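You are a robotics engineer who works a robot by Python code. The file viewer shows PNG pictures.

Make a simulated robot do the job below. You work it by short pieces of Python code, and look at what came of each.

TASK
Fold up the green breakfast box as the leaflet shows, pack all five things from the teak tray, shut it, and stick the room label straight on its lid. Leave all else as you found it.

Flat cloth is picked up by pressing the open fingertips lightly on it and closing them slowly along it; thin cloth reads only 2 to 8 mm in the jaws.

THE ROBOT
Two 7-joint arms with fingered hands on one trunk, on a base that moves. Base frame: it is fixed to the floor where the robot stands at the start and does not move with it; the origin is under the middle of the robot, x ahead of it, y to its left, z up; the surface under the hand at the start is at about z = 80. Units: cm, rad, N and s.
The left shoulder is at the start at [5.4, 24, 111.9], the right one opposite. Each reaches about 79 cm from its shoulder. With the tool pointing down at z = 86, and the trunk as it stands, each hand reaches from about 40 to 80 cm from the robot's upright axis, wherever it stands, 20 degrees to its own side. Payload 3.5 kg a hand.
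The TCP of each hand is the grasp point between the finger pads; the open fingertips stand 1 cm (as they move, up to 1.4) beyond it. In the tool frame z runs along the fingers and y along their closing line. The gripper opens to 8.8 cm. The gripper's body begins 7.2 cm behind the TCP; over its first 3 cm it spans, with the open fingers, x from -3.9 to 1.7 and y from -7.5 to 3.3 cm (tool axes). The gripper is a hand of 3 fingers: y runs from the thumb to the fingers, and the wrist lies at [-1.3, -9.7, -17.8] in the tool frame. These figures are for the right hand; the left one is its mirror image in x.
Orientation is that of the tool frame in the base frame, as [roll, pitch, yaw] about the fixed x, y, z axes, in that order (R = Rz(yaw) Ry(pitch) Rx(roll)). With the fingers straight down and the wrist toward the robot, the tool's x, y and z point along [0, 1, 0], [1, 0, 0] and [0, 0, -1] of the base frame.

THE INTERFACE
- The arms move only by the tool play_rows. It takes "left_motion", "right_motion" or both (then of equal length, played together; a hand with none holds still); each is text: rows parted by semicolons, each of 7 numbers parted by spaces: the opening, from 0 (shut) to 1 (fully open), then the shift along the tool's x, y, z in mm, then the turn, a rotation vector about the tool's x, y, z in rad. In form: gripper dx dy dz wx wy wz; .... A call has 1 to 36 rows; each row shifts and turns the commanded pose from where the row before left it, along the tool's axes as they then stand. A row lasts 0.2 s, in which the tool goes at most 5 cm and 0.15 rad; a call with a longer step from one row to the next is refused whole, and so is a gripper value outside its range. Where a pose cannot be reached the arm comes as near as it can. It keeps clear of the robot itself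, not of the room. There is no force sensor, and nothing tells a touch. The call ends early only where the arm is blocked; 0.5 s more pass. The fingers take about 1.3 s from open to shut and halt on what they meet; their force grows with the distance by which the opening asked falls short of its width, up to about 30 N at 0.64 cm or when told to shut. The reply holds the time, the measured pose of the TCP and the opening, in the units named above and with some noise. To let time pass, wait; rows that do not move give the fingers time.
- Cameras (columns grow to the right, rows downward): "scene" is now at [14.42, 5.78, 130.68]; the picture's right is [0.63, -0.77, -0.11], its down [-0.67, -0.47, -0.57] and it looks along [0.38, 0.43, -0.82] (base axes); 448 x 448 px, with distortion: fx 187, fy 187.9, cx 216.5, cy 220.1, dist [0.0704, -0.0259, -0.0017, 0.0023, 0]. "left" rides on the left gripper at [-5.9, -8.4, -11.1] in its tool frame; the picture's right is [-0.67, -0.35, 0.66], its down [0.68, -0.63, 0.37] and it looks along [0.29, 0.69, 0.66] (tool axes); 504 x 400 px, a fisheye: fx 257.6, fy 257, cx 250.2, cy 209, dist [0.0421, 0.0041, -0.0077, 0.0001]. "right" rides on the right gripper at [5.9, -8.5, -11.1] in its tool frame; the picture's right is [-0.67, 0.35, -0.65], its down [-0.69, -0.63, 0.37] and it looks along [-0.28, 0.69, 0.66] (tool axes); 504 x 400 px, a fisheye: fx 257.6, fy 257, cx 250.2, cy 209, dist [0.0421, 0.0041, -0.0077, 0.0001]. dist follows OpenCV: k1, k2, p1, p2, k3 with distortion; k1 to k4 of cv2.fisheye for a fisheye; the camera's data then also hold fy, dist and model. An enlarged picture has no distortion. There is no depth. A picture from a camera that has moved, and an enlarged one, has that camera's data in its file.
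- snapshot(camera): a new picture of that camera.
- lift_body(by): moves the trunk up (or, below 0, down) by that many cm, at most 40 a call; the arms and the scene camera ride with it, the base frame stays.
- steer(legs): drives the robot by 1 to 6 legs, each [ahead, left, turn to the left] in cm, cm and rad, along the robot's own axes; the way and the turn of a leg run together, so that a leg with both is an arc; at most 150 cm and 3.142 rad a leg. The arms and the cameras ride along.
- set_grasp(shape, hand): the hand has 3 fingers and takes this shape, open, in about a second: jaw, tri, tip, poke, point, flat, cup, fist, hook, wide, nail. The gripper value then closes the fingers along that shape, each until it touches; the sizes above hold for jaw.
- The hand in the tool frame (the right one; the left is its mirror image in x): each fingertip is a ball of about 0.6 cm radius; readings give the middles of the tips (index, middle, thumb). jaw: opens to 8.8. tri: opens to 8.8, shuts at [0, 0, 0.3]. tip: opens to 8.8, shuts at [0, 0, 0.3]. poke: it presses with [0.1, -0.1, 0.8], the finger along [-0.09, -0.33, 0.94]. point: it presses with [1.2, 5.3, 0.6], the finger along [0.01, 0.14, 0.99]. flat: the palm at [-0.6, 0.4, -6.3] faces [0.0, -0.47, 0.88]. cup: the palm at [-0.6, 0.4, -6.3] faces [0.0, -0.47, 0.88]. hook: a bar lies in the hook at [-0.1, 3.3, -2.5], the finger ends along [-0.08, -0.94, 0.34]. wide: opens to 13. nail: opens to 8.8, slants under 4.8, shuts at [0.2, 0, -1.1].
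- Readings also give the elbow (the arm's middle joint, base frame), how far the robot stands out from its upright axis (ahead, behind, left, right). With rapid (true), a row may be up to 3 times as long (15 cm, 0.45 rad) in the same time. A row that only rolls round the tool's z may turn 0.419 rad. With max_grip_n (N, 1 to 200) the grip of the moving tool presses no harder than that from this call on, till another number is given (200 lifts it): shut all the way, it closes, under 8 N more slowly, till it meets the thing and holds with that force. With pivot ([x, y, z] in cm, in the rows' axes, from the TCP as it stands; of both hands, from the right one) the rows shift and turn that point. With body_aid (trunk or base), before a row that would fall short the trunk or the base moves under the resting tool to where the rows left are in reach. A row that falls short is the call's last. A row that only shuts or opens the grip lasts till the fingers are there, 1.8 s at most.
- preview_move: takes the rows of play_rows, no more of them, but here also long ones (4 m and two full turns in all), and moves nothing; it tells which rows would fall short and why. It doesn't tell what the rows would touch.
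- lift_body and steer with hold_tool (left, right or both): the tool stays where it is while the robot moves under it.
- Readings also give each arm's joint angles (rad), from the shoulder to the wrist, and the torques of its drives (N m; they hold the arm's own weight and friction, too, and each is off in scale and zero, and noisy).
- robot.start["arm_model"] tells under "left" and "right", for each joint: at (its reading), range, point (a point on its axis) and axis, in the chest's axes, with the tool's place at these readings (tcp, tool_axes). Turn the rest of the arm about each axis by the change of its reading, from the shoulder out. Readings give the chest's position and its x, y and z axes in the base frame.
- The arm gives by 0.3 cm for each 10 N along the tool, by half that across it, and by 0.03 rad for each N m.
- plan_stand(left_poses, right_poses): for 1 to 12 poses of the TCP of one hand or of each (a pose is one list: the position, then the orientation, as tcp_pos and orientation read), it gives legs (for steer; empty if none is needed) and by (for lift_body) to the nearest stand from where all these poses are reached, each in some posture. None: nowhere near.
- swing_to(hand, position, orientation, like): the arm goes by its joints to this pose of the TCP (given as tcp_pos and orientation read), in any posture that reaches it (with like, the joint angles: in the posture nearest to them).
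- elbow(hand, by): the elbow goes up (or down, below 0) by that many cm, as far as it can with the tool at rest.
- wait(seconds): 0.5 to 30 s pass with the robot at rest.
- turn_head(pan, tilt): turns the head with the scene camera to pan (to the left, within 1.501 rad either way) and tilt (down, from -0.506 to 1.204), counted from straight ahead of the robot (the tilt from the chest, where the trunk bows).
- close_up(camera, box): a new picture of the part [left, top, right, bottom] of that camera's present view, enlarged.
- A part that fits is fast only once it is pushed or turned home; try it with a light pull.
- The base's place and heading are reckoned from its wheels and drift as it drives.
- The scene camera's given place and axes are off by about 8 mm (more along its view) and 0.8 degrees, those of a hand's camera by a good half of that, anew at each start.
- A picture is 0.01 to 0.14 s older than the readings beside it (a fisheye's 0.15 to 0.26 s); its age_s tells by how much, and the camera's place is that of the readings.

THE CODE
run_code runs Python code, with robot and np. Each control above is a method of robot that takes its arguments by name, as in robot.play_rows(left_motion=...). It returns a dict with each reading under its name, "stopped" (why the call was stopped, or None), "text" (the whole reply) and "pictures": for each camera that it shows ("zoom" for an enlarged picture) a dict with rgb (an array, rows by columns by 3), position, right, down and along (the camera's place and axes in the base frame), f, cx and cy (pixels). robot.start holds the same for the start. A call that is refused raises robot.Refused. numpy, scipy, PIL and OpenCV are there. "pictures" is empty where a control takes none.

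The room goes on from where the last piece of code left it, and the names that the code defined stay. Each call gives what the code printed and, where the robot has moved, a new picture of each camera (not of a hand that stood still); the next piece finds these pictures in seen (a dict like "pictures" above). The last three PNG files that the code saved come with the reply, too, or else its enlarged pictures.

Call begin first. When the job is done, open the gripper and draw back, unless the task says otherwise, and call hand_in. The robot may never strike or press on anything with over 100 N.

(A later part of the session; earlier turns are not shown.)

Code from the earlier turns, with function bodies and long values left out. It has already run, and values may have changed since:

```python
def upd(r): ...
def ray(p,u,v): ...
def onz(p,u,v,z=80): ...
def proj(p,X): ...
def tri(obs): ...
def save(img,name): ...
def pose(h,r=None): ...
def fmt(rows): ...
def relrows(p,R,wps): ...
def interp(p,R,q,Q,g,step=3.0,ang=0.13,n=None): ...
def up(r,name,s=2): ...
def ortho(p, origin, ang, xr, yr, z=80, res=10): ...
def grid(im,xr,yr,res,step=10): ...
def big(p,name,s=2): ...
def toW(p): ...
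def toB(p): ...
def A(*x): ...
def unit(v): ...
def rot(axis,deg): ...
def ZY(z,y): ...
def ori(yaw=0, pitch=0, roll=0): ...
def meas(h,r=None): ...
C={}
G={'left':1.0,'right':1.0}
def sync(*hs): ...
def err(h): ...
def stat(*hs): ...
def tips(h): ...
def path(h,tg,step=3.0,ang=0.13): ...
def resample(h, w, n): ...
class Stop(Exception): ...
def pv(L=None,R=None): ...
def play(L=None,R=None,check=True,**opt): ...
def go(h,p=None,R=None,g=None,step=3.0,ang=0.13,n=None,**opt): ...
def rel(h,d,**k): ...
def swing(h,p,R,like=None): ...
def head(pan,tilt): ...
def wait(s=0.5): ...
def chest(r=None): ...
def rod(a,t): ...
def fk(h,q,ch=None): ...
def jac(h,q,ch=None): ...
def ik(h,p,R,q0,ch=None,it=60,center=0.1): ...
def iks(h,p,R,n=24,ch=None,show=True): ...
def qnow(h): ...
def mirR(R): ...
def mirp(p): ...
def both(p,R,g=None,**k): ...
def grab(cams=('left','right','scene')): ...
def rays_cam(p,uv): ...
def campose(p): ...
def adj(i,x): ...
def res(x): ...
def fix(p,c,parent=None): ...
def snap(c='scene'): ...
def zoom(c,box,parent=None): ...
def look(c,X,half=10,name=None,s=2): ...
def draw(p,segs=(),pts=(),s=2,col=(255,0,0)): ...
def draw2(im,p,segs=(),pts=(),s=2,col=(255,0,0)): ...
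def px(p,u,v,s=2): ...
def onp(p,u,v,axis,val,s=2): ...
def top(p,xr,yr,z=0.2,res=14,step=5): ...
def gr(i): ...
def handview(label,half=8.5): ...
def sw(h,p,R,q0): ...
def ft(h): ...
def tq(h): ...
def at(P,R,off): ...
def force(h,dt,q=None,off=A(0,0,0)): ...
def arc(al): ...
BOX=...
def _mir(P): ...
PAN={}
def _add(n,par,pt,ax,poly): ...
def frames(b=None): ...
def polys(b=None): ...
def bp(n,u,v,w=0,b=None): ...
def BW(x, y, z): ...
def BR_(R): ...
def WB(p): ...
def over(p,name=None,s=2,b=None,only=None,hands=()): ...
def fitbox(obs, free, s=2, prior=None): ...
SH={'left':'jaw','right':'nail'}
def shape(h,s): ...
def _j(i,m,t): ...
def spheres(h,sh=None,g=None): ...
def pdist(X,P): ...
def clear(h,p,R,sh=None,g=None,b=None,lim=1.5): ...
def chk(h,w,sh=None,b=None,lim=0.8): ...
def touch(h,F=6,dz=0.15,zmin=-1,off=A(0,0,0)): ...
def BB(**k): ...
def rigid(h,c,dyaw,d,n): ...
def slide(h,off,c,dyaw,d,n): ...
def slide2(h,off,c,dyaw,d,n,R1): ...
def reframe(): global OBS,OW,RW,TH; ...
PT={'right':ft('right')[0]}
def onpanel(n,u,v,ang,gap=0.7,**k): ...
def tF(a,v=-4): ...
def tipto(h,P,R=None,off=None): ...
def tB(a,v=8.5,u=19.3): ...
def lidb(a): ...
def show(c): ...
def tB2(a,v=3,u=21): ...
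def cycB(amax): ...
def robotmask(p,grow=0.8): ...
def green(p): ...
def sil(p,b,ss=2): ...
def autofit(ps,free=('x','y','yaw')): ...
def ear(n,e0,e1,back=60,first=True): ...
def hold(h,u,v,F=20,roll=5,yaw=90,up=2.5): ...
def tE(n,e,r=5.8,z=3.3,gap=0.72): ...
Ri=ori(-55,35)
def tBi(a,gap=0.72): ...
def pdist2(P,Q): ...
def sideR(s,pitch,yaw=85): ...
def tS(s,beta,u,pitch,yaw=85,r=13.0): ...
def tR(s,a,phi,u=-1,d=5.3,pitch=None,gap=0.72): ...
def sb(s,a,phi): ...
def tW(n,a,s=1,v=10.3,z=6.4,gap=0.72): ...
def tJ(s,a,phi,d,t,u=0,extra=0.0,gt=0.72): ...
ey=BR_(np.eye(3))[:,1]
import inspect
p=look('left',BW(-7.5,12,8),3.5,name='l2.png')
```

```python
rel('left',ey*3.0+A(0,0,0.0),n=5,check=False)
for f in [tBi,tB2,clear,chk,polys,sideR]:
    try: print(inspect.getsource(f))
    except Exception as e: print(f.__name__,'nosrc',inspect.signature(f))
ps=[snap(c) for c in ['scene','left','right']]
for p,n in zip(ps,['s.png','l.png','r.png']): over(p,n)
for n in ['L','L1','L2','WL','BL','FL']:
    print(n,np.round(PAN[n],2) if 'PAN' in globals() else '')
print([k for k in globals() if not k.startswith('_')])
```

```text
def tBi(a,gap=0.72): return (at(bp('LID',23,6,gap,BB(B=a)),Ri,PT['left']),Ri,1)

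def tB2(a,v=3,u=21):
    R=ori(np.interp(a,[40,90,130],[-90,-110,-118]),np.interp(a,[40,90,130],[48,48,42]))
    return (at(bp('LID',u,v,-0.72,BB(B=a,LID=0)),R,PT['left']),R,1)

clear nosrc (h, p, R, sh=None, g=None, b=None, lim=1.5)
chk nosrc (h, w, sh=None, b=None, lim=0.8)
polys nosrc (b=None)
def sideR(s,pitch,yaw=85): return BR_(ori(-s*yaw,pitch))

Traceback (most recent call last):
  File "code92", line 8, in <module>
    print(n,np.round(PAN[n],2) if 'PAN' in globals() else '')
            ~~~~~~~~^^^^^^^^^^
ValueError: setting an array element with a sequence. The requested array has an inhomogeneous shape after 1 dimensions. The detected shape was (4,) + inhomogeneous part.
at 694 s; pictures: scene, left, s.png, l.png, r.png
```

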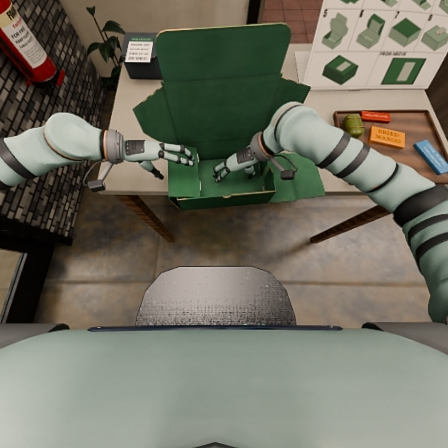

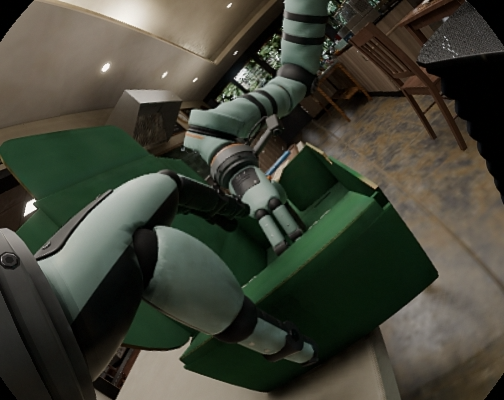

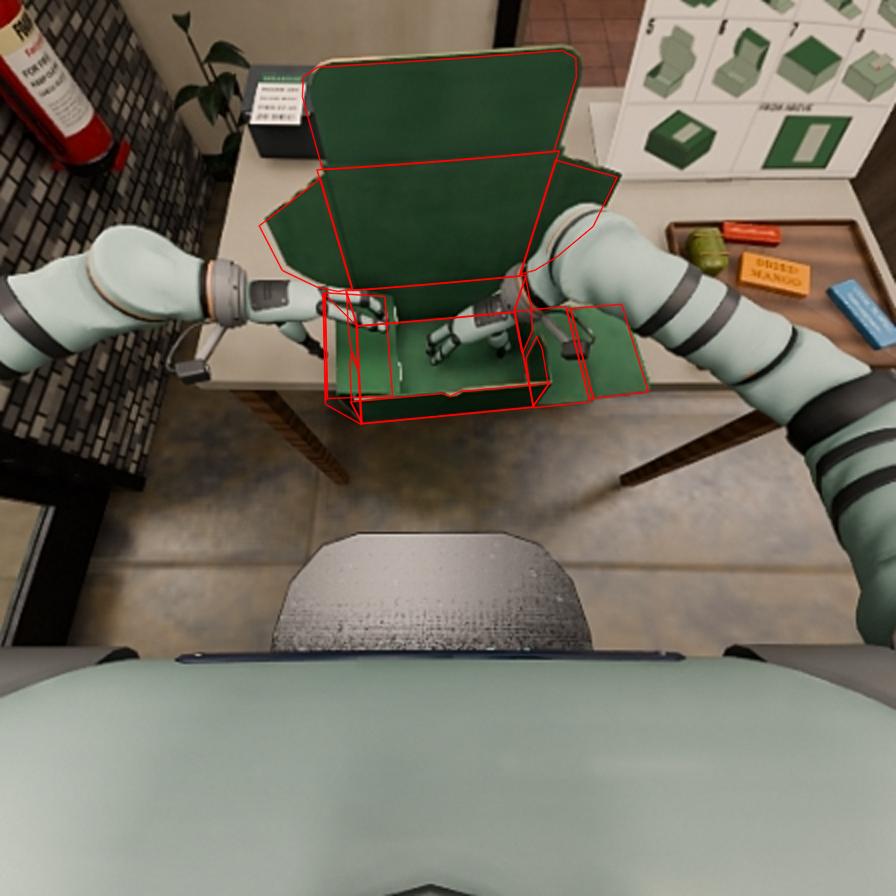

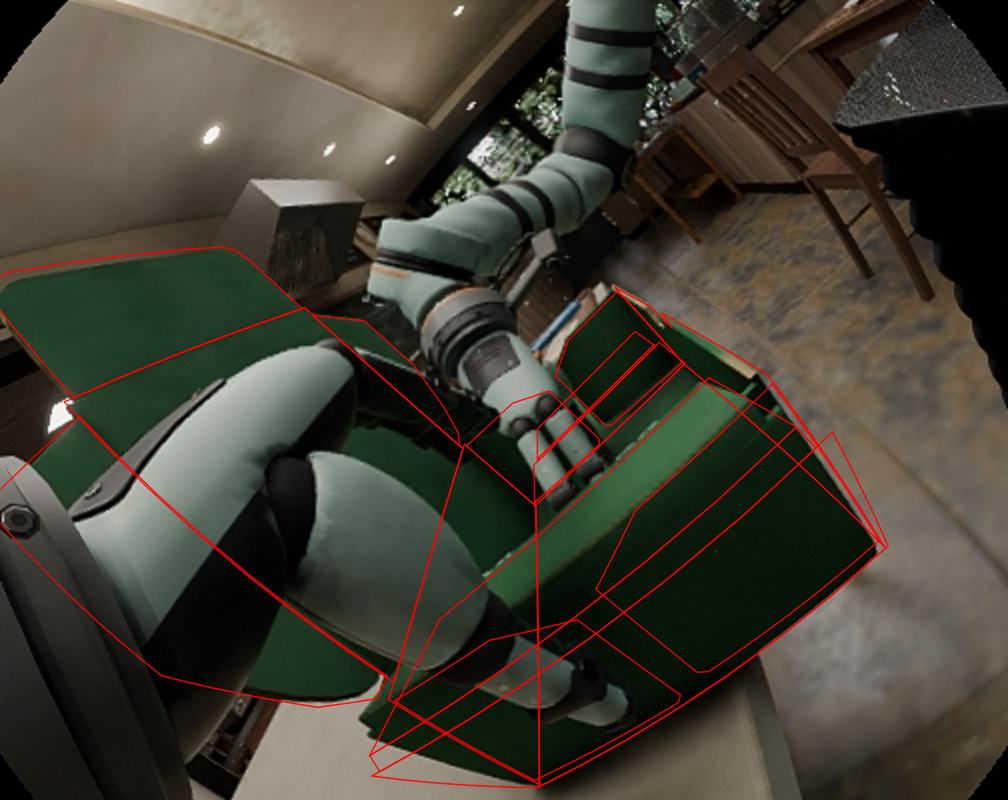

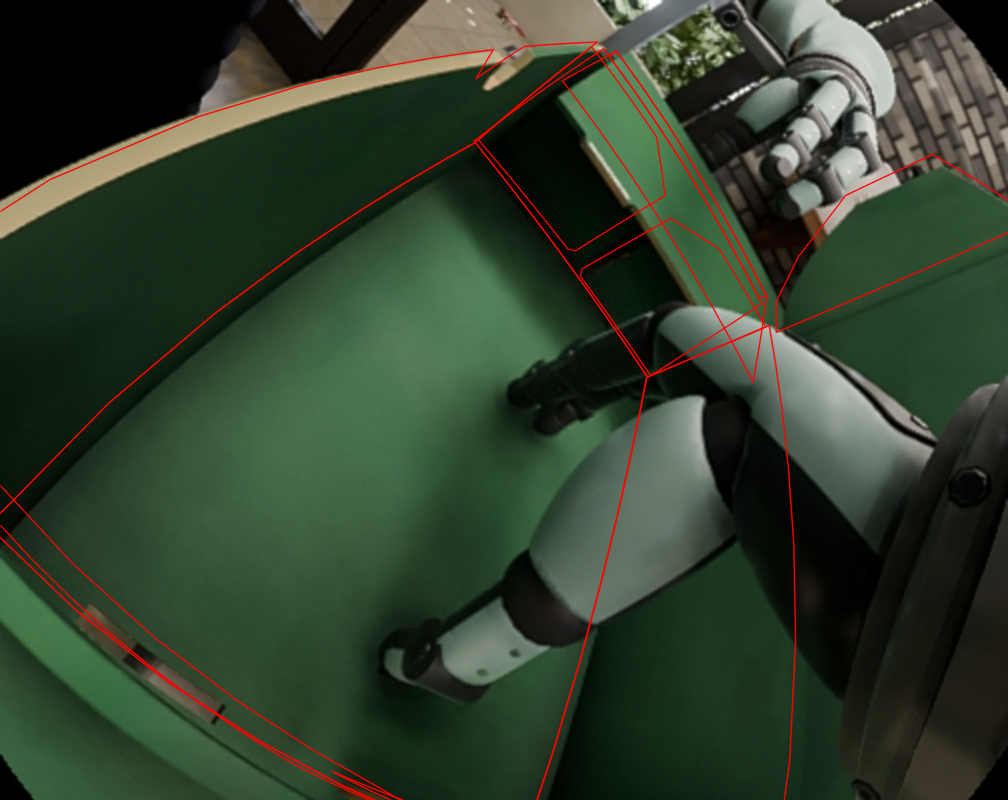

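```python
for n in PAN: print(n,PAN[n])
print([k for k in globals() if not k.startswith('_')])
print(np.round(Ri,2),PT,SH,G)
```

```text
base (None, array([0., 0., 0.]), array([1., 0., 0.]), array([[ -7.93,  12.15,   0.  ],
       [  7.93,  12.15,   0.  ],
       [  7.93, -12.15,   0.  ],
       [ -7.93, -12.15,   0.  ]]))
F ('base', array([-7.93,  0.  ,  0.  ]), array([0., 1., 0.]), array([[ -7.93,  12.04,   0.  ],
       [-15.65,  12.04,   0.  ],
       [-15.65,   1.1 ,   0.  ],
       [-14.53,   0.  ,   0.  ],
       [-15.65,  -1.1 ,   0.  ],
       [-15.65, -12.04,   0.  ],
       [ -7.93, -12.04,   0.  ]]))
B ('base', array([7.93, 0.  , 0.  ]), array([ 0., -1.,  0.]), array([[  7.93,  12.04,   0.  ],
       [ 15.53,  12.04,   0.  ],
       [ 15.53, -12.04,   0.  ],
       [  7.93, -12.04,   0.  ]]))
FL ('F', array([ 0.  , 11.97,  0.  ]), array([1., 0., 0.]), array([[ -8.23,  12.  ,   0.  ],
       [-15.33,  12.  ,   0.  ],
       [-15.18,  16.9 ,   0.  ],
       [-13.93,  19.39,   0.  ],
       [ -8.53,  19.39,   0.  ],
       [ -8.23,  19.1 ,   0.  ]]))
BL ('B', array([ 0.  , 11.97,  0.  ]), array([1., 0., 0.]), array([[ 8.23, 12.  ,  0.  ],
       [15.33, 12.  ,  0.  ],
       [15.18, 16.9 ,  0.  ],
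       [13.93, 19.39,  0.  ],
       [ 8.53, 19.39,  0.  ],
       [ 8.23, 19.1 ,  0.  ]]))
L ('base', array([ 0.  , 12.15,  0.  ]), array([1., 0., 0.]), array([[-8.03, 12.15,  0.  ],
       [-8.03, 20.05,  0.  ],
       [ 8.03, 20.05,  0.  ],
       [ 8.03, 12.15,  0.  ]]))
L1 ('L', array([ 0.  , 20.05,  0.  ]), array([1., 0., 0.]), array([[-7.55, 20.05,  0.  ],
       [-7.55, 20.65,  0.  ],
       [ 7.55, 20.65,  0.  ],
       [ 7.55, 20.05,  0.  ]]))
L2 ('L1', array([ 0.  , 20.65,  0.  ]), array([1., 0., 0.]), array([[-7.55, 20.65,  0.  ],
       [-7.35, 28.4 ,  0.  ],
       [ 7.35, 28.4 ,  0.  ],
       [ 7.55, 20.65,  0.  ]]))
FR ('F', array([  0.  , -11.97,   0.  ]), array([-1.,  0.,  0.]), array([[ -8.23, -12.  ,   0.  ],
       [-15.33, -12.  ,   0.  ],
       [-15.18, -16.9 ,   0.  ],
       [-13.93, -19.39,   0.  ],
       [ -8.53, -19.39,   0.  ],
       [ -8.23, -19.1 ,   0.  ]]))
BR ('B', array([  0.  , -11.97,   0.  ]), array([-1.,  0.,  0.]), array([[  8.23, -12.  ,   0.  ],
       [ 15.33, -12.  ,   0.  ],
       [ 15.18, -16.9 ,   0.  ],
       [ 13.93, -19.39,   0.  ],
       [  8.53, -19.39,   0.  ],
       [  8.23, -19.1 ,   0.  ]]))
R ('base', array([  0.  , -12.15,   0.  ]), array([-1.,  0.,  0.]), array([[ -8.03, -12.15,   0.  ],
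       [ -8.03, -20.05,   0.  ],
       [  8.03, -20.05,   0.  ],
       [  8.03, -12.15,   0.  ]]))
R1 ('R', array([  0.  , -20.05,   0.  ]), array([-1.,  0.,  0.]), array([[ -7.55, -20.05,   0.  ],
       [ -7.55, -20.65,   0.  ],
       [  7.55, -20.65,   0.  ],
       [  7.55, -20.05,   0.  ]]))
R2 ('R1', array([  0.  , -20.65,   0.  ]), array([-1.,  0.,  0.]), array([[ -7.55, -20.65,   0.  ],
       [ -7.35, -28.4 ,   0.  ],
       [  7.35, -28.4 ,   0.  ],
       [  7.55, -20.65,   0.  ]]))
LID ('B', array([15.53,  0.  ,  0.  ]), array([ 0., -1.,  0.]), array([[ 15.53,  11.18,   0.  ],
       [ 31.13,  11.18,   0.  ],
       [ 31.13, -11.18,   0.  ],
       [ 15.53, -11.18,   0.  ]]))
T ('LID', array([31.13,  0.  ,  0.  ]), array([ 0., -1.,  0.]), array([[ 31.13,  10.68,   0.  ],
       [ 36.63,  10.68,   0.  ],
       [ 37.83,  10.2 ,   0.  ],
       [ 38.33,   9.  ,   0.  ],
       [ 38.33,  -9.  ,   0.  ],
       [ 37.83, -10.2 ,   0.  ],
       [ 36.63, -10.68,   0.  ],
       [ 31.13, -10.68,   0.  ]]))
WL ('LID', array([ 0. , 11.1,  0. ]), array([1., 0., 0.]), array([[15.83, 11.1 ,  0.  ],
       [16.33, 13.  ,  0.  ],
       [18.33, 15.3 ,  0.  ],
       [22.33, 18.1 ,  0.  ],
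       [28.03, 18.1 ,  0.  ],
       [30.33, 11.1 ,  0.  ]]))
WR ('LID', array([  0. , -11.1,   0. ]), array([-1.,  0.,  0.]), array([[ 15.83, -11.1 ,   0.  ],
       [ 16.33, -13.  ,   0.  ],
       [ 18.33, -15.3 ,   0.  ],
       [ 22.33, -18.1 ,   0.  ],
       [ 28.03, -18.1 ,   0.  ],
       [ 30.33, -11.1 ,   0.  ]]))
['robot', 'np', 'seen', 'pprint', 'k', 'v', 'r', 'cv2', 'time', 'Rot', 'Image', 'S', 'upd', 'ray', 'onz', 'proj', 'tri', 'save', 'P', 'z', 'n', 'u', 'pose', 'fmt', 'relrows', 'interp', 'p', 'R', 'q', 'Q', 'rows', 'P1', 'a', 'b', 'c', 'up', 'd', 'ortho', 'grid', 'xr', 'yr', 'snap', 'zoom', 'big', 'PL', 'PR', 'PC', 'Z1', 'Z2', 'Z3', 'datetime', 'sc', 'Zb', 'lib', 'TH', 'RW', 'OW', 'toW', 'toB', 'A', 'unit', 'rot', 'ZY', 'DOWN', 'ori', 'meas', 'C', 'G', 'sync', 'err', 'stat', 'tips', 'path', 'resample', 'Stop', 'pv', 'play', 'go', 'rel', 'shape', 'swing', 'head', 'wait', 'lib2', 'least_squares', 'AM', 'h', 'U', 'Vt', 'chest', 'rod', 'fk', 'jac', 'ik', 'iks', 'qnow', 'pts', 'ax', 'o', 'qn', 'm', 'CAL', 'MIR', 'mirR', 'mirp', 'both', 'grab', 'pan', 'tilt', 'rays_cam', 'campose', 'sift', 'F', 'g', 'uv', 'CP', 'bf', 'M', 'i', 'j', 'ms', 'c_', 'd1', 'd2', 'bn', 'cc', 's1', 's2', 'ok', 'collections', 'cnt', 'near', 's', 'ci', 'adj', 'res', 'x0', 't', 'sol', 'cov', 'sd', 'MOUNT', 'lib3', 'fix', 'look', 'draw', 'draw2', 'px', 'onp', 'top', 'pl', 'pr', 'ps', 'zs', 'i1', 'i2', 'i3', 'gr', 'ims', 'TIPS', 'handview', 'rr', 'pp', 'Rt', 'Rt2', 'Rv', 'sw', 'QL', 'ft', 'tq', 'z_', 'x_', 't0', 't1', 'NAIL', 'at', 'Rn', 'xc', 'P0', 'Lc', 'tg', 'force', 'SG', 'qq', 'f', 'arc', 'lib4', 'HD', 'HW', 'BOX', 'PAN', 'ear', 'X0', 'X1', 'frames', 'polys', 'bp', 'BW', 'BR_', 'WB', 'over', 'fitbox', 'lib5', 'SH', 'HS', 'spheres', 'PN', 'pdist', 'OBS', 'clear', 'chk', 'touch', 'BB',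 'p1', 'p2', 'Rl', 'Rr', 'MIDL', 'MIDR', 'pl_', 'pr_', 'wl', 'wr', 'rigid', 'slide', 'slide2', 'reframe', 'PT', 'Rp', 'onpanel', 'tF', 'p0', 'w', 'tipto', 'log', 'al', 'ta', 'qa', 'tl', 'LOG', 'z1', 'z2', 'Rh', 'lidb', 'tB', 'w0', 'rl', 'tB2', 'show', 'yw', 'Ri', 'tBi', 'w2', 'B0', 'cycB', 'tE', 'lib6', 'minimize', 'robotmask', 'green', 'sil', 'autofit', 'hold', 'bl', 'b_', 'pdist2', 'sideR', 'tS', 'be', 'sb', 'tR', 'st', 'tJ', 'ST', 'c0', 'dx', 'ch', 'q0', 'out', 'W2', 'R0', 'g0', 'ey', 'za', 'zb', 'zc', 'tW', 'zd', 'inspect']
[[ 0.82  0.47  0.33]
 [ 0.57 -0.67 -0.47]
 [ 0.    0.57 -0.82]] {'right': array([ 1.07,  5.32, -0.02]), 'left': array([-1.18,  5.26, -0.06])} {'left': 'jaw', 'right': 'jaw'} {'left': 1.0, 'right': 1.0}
at 694 s; pictures: none, as the robot has not moved
```

```python
BOX.update(L=77,L1=30,L2=95)
ps=[snap(c) for c in ['scene','left']]
print(autofit(ps,('x','y','yaw','B','WL','L')))
print(BOX)
for p,n in zip(ps,['s.png','l.png']): over(p,n)
```

```text
fit {'x': -1.05, 'y': -1.12, 'yaw': 5.14, 'B': 91.1, 'WL': 22.15, 'L': 80.32}
None
{'x': -1.05, 'y': -1.12, 'z': 0.1, 'yaw': 5.14, 'pitch': 0, 'roll': 0, 'F': 88, 'B': 91.1, 'FL': 90, 'FR': 88, 'BL': 89.24, 'BR': 90, 'L': 80.32, 'R': 0, 'L1': 30, 'R1': 0, 'L2': 95, 'R2': 0, 'LID': 0, 'T': 0, 'WL': 22.15, 'WR': -0.09}
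at 696 s; pictures: s.png, l.png
```

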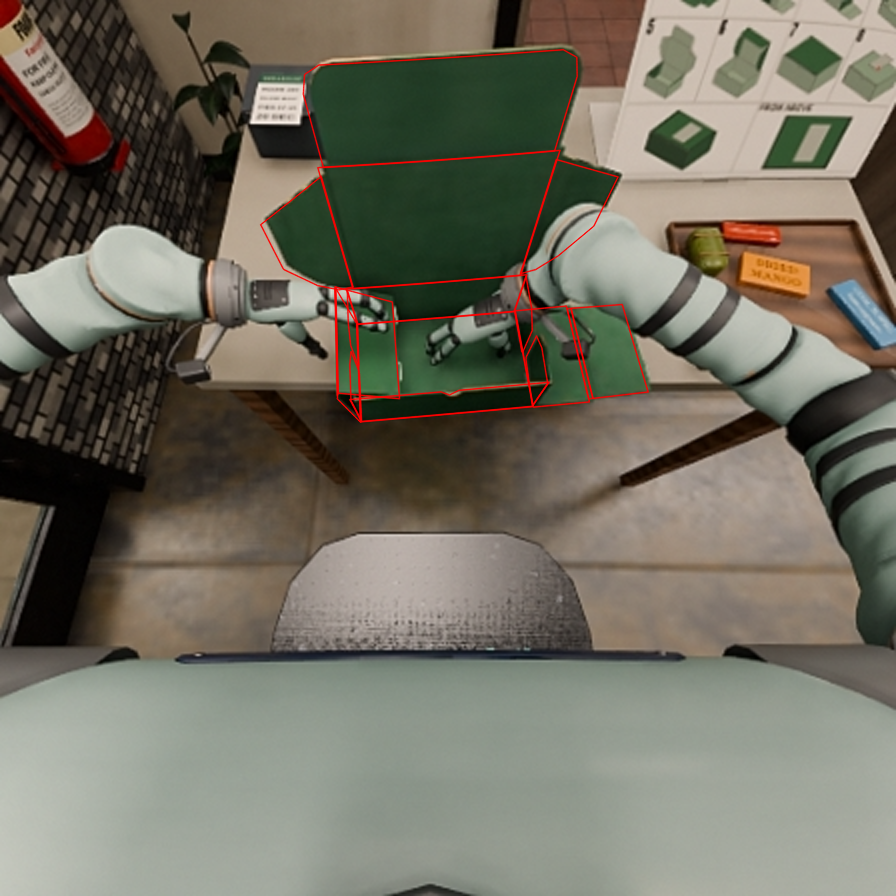

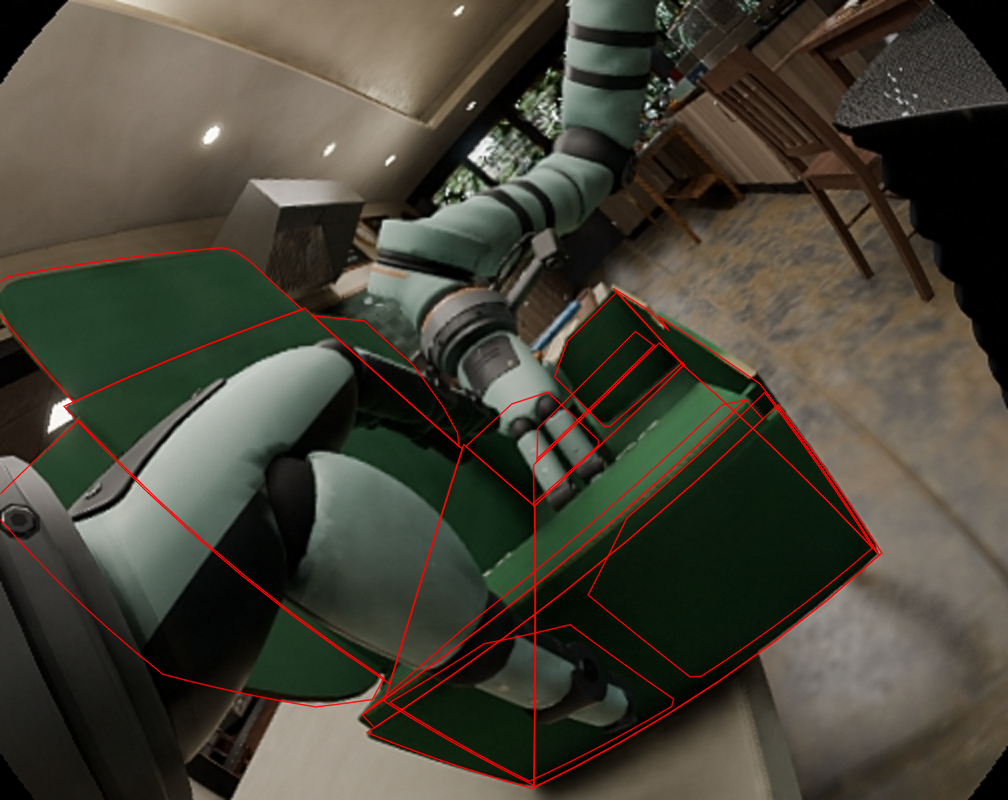

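```python
print(ft('left'))
F_=ft('left')
def tBj(a,gap=0.72):
    offs=F_[:2];k=int(np.argmax([(Ri@o)@BR_(np.eye(3))[:,0] for o in offs]))
    return (at(bp('LID',23,6,gap,BB(B=a)),Ri,offs[k]),Ri,1)
p0,R0=C['left']
w=path('left',[(p0+A(0,0,6),R0,1),tBj(99)])
chk('left',w,lim=0.3);play(L=w)
w=path('left',[tBj(93)+(2,),tBj(87.5)+(4,)]);play(L=w)
ps=[snap('scene')];autofit(ps,('B',))
w=path('left',[tBj(96)+(3,)]);play(L=w)
ps=[snap('scene'),snap('left')];autofit(ps,('B',))
for p,n in zip(ps,['s.png','l.png']): over(p,n)
```

```text
[[-0.49  4.98  0.21]
 [ 0.93  5.01  0.32]
 [ 0.06 -5.07  0.09]]
clear left {'L1:thumb': (0.3, 5), 'L2:thumb': (0.3, 5)}
fit {'B': 89.79}
fit {'B': 89.7}
at 704 s; pictures: scene, left, s.png, l.png
```

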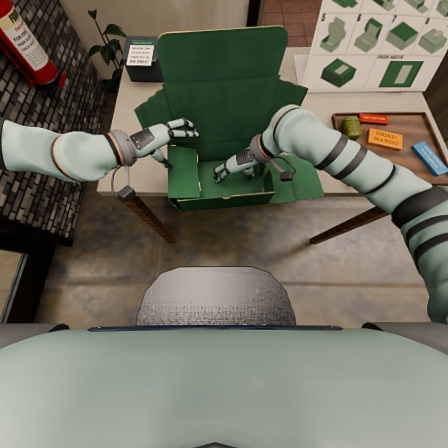

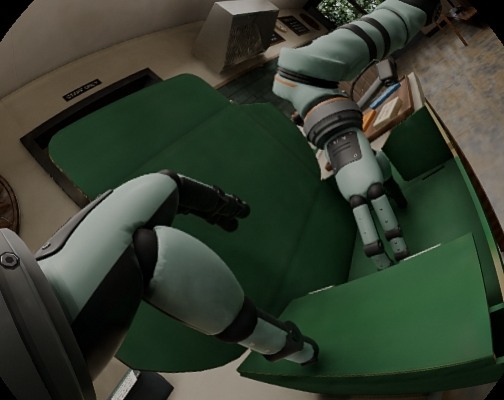

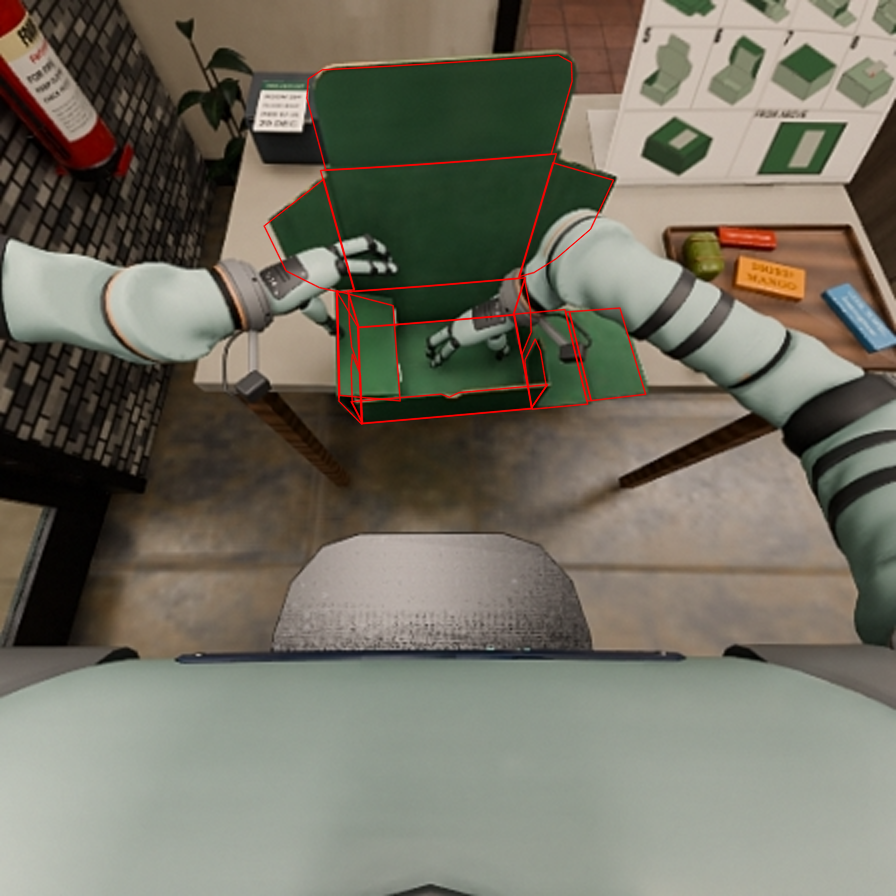

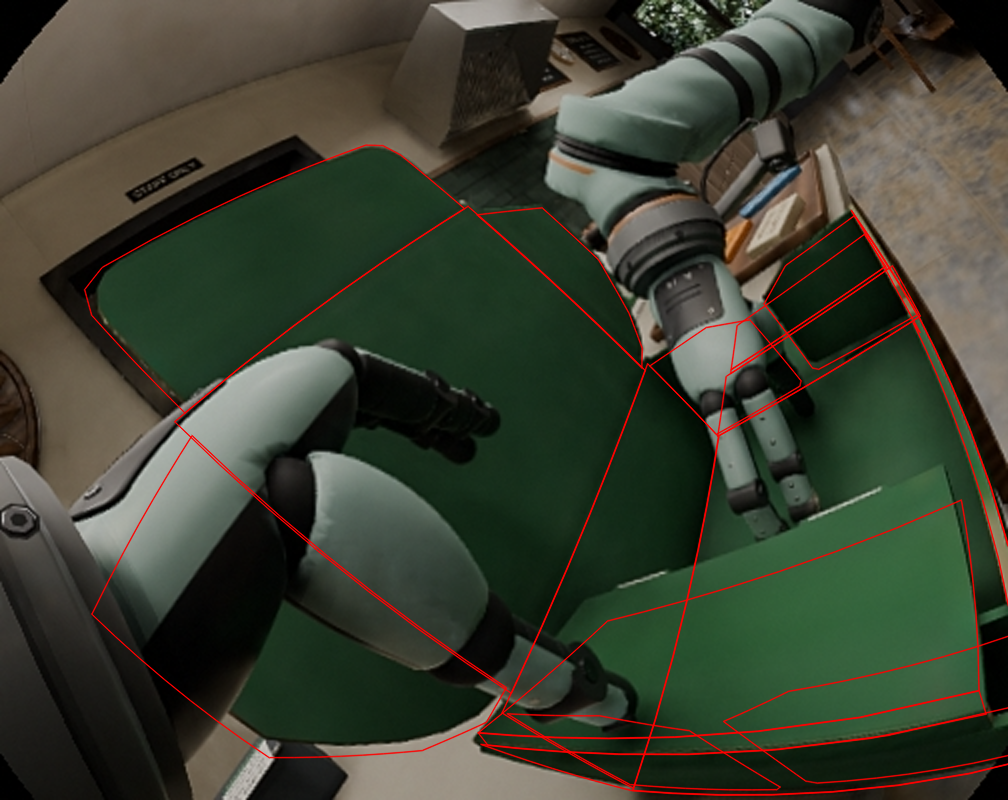

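```python
w=path('left',[tBj(91)+(2,),tBj(85.6)+(4,),tBj(96)+(3,)]);play(L=w)
ps=[snap('scene'),snap('left')];autofit(ps,('B','x','y','yaw','WL'))
for p,n in zip(ps,['s.png','l.png']): over(p,n)
stat()
p=look('left',BW(7.5,12,8),4,name='l1.png')
```

```text
fit {'B': 86.7, 'x': -1.82, 'y': -0.93, 'yaw': 4.22, 'WL': 32.77}
left p [ 0.74  8.37 12.35] z [ 0.33 -0.47 -0.82] y [ 0.47 -0.67  0.57] err [-0.06  0.03 -0.05] [ 0.21 -0.07  0.05] w 8.23 
    q [ 1.67  1.29 -1.93  2.28 -0.64 -0.52  2.4 ] elb [-16.32  46.49  37.77]
right p [-0.03 -4.94  0.91] z [ 0.09  0.03 -1.  ] y [-0.08  1.    0.02] err [0.13 0.24 0.82] [ 0.27 -0.42 -0.08] w 7.81 
    q [ 0.88  0.73 -0.81  1.83  1.72 -1.35 -0.32] elb [-16.56 -38.33  15.73]
at 711 s; pictures: scene, s.png, l.png, l1.png
```

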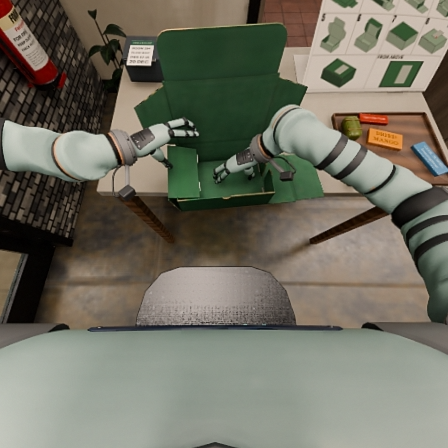

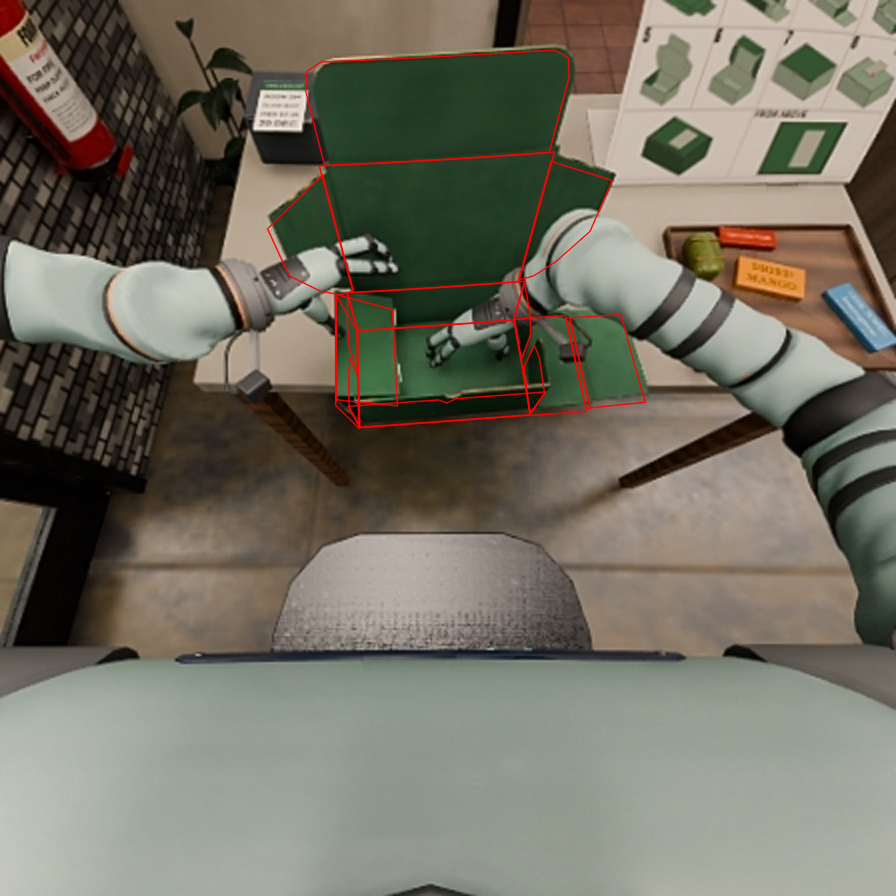

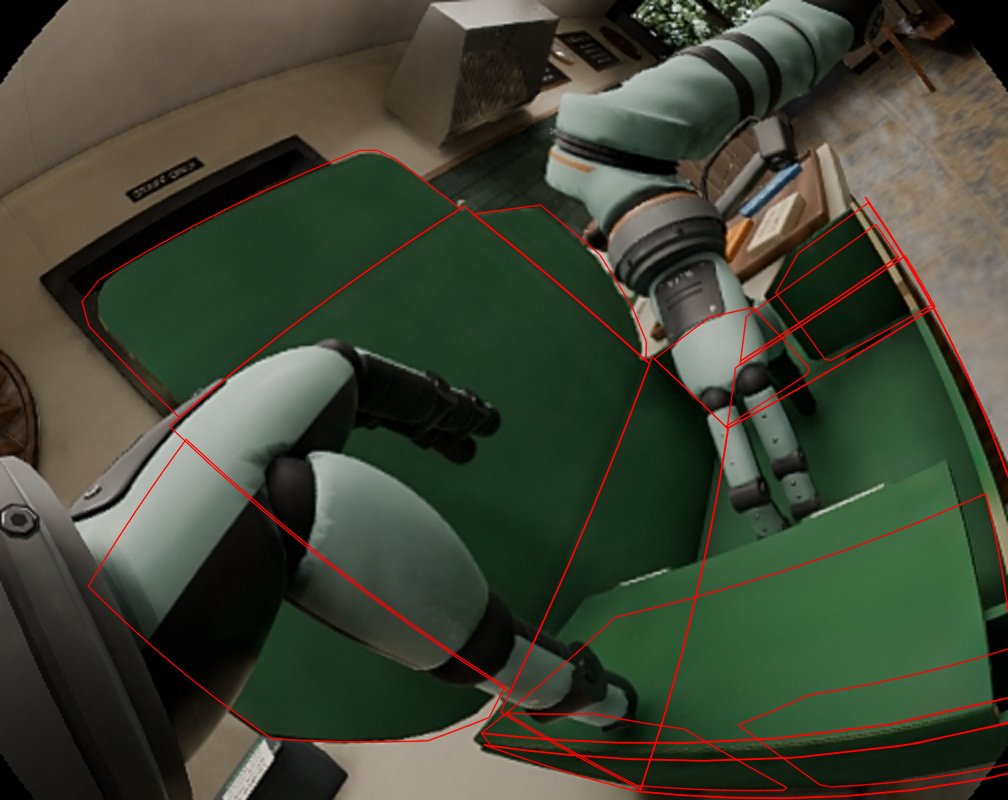

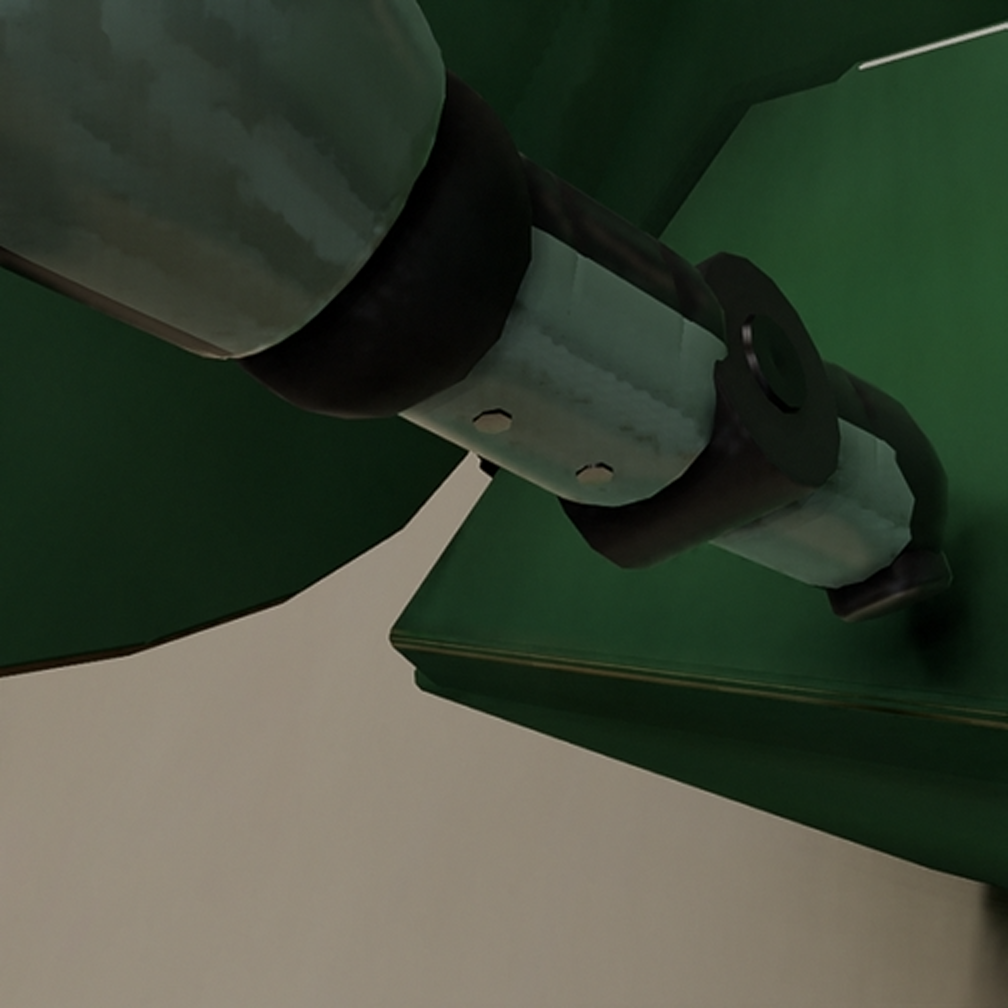

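```python
BOX.update(x=-1.1,y=-1.12,yaw=5.2,B=88.2,WL=22)
ey=BR_(np.eye(3))[:,1]
def JJ(s,T,Fg,u=0):
    # thumb tip centre T=(v,z), finger tip centre Fg=(v,z); v counted toward own side
    Pt=BW(u,s*T[0],T[1]);Pf=BW(u,s*Fg[0],Fg[1])
    y=unit(Pf-Pt);ax=BR_(np.eye(3))[:,0]*s;z=np.cross(ax,y);R=np.stack([ax,y,z],1)
    sep=np.linalg.norm(Pf-Pt);g=float(np.clip((sep-1.25)/8.8,0,1))
    return (Pt+y*(g*8.8+1.3)/2-z*0.2,R,g)
def Jp(s,T,pitch,sep=10.05,u=0):
    a=np.radians(pitch);return JJ(s,T,(T[0]-sep*np.cos(a),T[1]+sep*np.sin(a)),u)
p0,R0=C['left']
w=path('left',[Jp(1,(16.5,11.0),30),Jp(1,(16,6.0),30)])
chk('left',w,lim=0.3);play(L=w)
t0=tq('left')
w=path('left',[Jp(1,(14.3,5.9),30)+(3,),Jp(1,(12.55,5.9),28)+(7,)]);play(L=w,check=False)
print(force('left',tq('left')-t0),[WB(t).round(2) for t in tips('left')]);stat()
p=look('left',BW(7.5,12,8),4,name='l1.png')
p=look('left',BW(-7.5,12,8),3.5,name='l2.png')
p=look('scene',BW(0,11,6),12,name='s1.png')
```

```text
clear left {}
[ 0.42 -4.35  1.68] [array([-0.66,  3.84, 10.68]), array([ 0.76,  3.76, 10.6 ]), array([-0.17, 12.92,  6.11])]
left p [-2.02  7.17  8.53] z [ 0.05 -0.47 -0.88] y [ 0.08 -0.88  0.47] err [-0.18  0.13  0.08] [ 0.09 -0.28  0.12] w 8.18 
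    q [ 0.96  1.13 -1.02  2.01 -1.21  0.59  2.02] elb [-18.71  47.05  24.05]
right p [-0.16 -4.87  1.04] z [ 0.09  0.03 -1.  ] y [-0.08  1.    0.02] err [-0.    0.31  0.95] [ 0.27 -0.42 -0.08] w 7.78 
    q [ 0.88  0.72 -0.81  1.83  1.72 -1.35 -0.32] elb [-16.95 -38.29  15.82]
at 720 s; pictures: scene, left, l1.png, l2.png, s1.png
```

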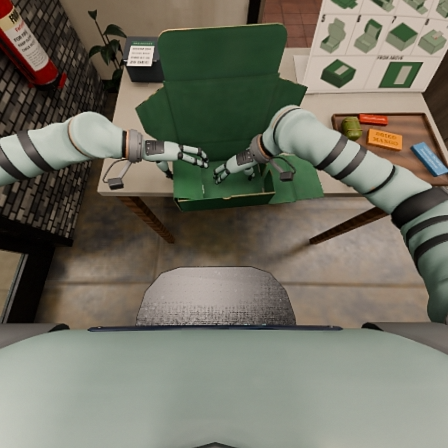

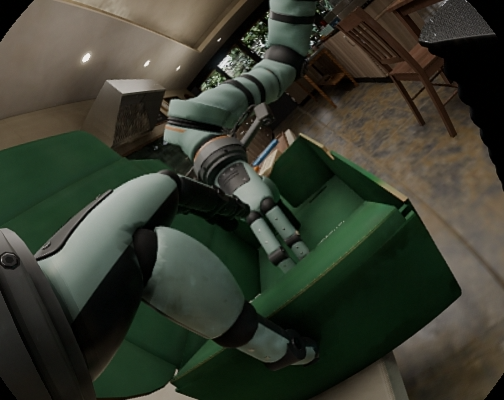

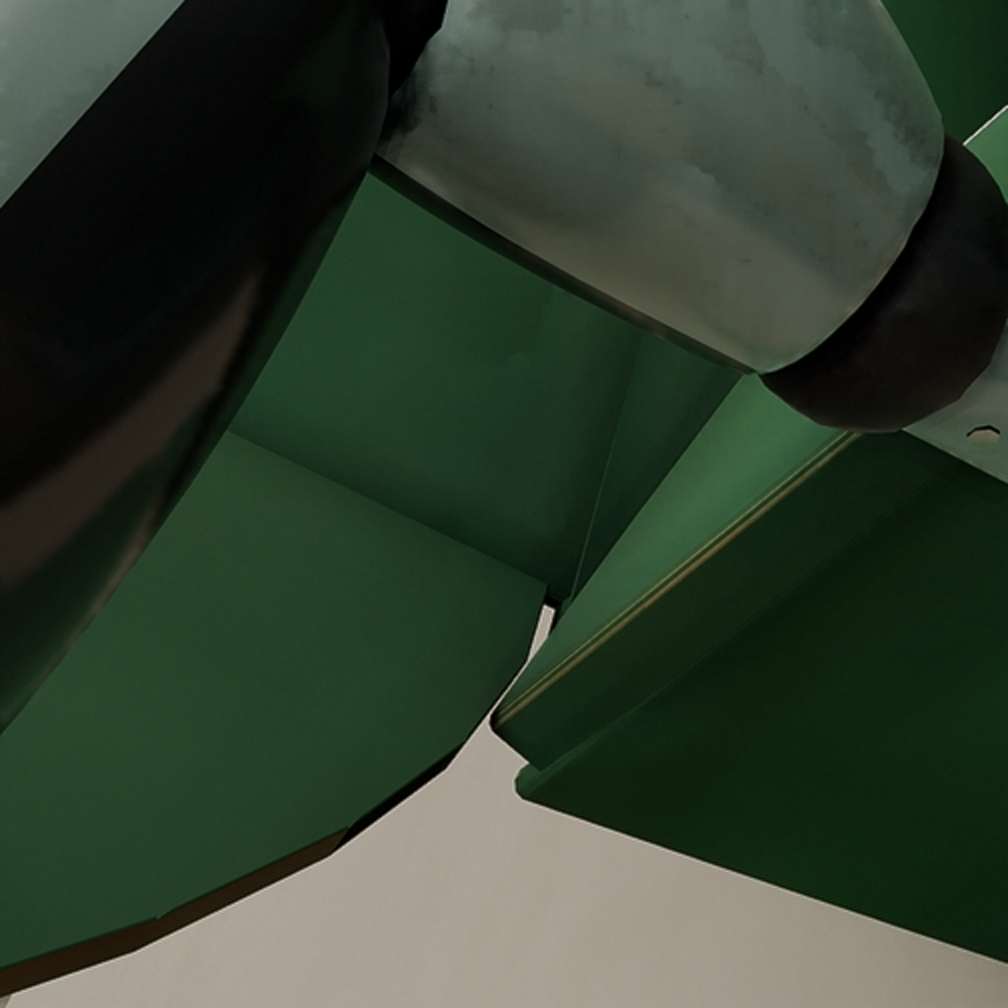

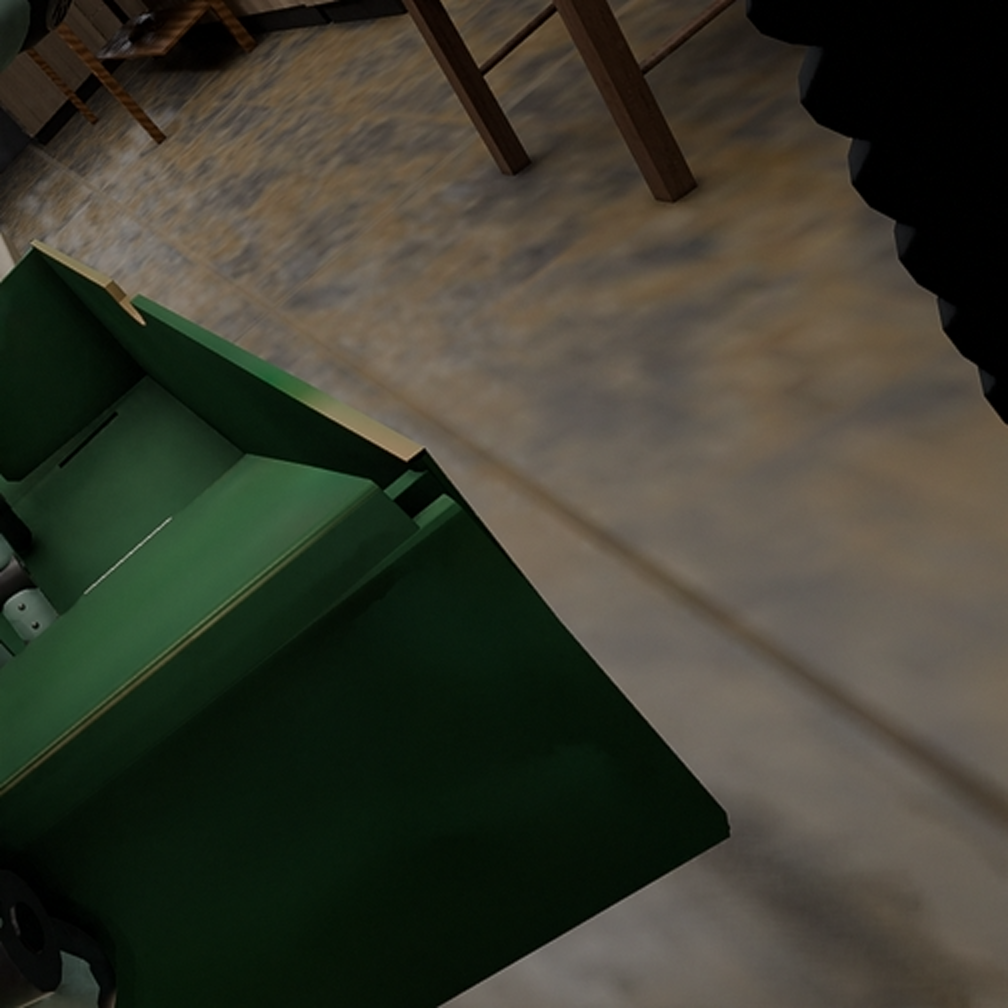

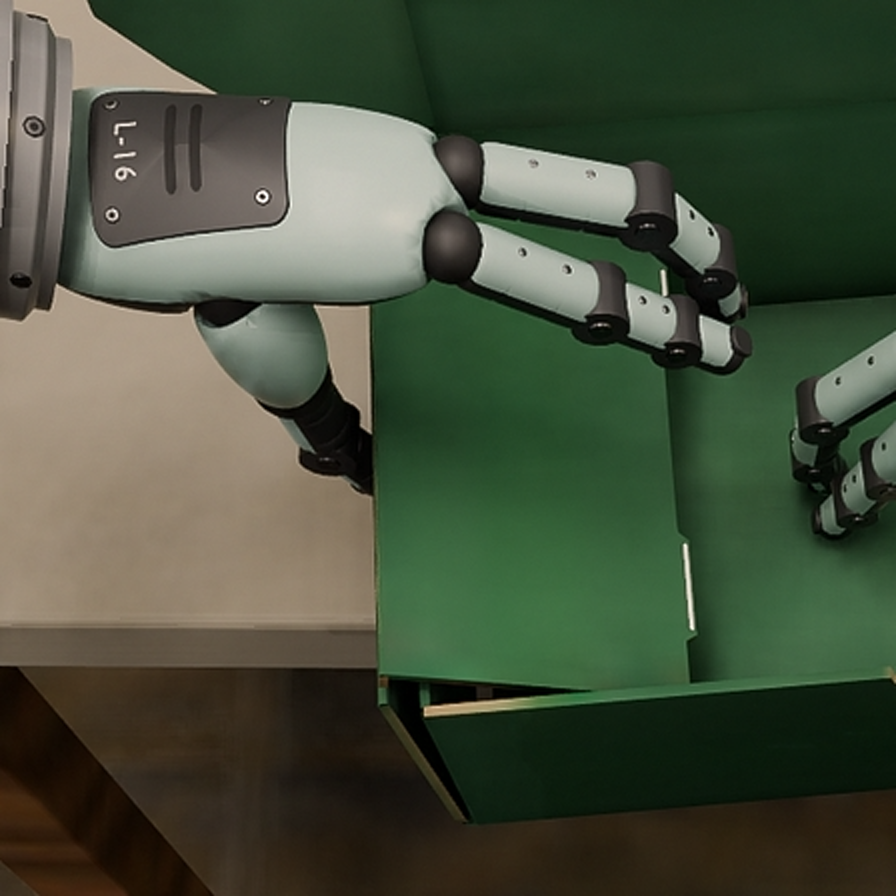

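```python
za=look('left',BW(-7.5,12,8),3.5,name='l2.png')
zb=look('scene',BW(0,11,6),12,name='s1.png')
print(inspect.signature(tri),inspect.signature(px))
def T2(*obs,s=2):
    O=[];D=[]
    for p,u,v in obs:
        d=ray(p,(u+.5)/s-.5,(v+.5)/s-.5);O.append(np.array(p['position']));D.append(d/np.linalg.norm(d))
    M=sum(np.eye(3)-np.outer(d,d) for d in D);b=sum((np.eye(3)-np.outer(d,d))@o for d,o in zip(D,O))
    X=np.linalg.solve(M,b);return X,max(np.linalg.norm(np.cross(X-o,d)) for d,o in zip(D,O))
for nm,a,b in [('Ltop',(458,505),(380,703)),('Lbot',(728,832),(468,823)),('Ftop',(427,450),(425,717)),('apex',(368,480),(380,677)),('tip',(243,455),(692,688))]:
    X,e=T2((za,*a),(zb,*b));print(nm,WB(X).round(2),round(e,2))
```

```text
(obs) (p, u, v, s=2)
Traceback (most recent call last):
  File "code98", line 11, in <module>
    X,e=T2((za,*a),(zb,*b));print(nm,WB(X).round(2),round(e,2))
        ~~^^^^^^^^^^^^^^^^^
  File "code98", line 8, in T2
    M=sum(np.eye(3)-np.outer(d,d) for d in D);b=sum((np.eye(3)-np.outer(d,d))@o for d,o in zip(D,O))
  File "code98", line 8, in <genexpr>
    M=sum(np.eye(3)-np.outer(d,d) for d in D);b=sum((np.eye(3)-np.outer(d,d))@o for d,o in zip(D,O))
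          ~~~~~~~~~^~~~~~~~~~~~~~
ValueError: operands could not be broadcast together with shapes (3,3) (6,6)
at 723 s; pictures: l2.png, s1.png
```

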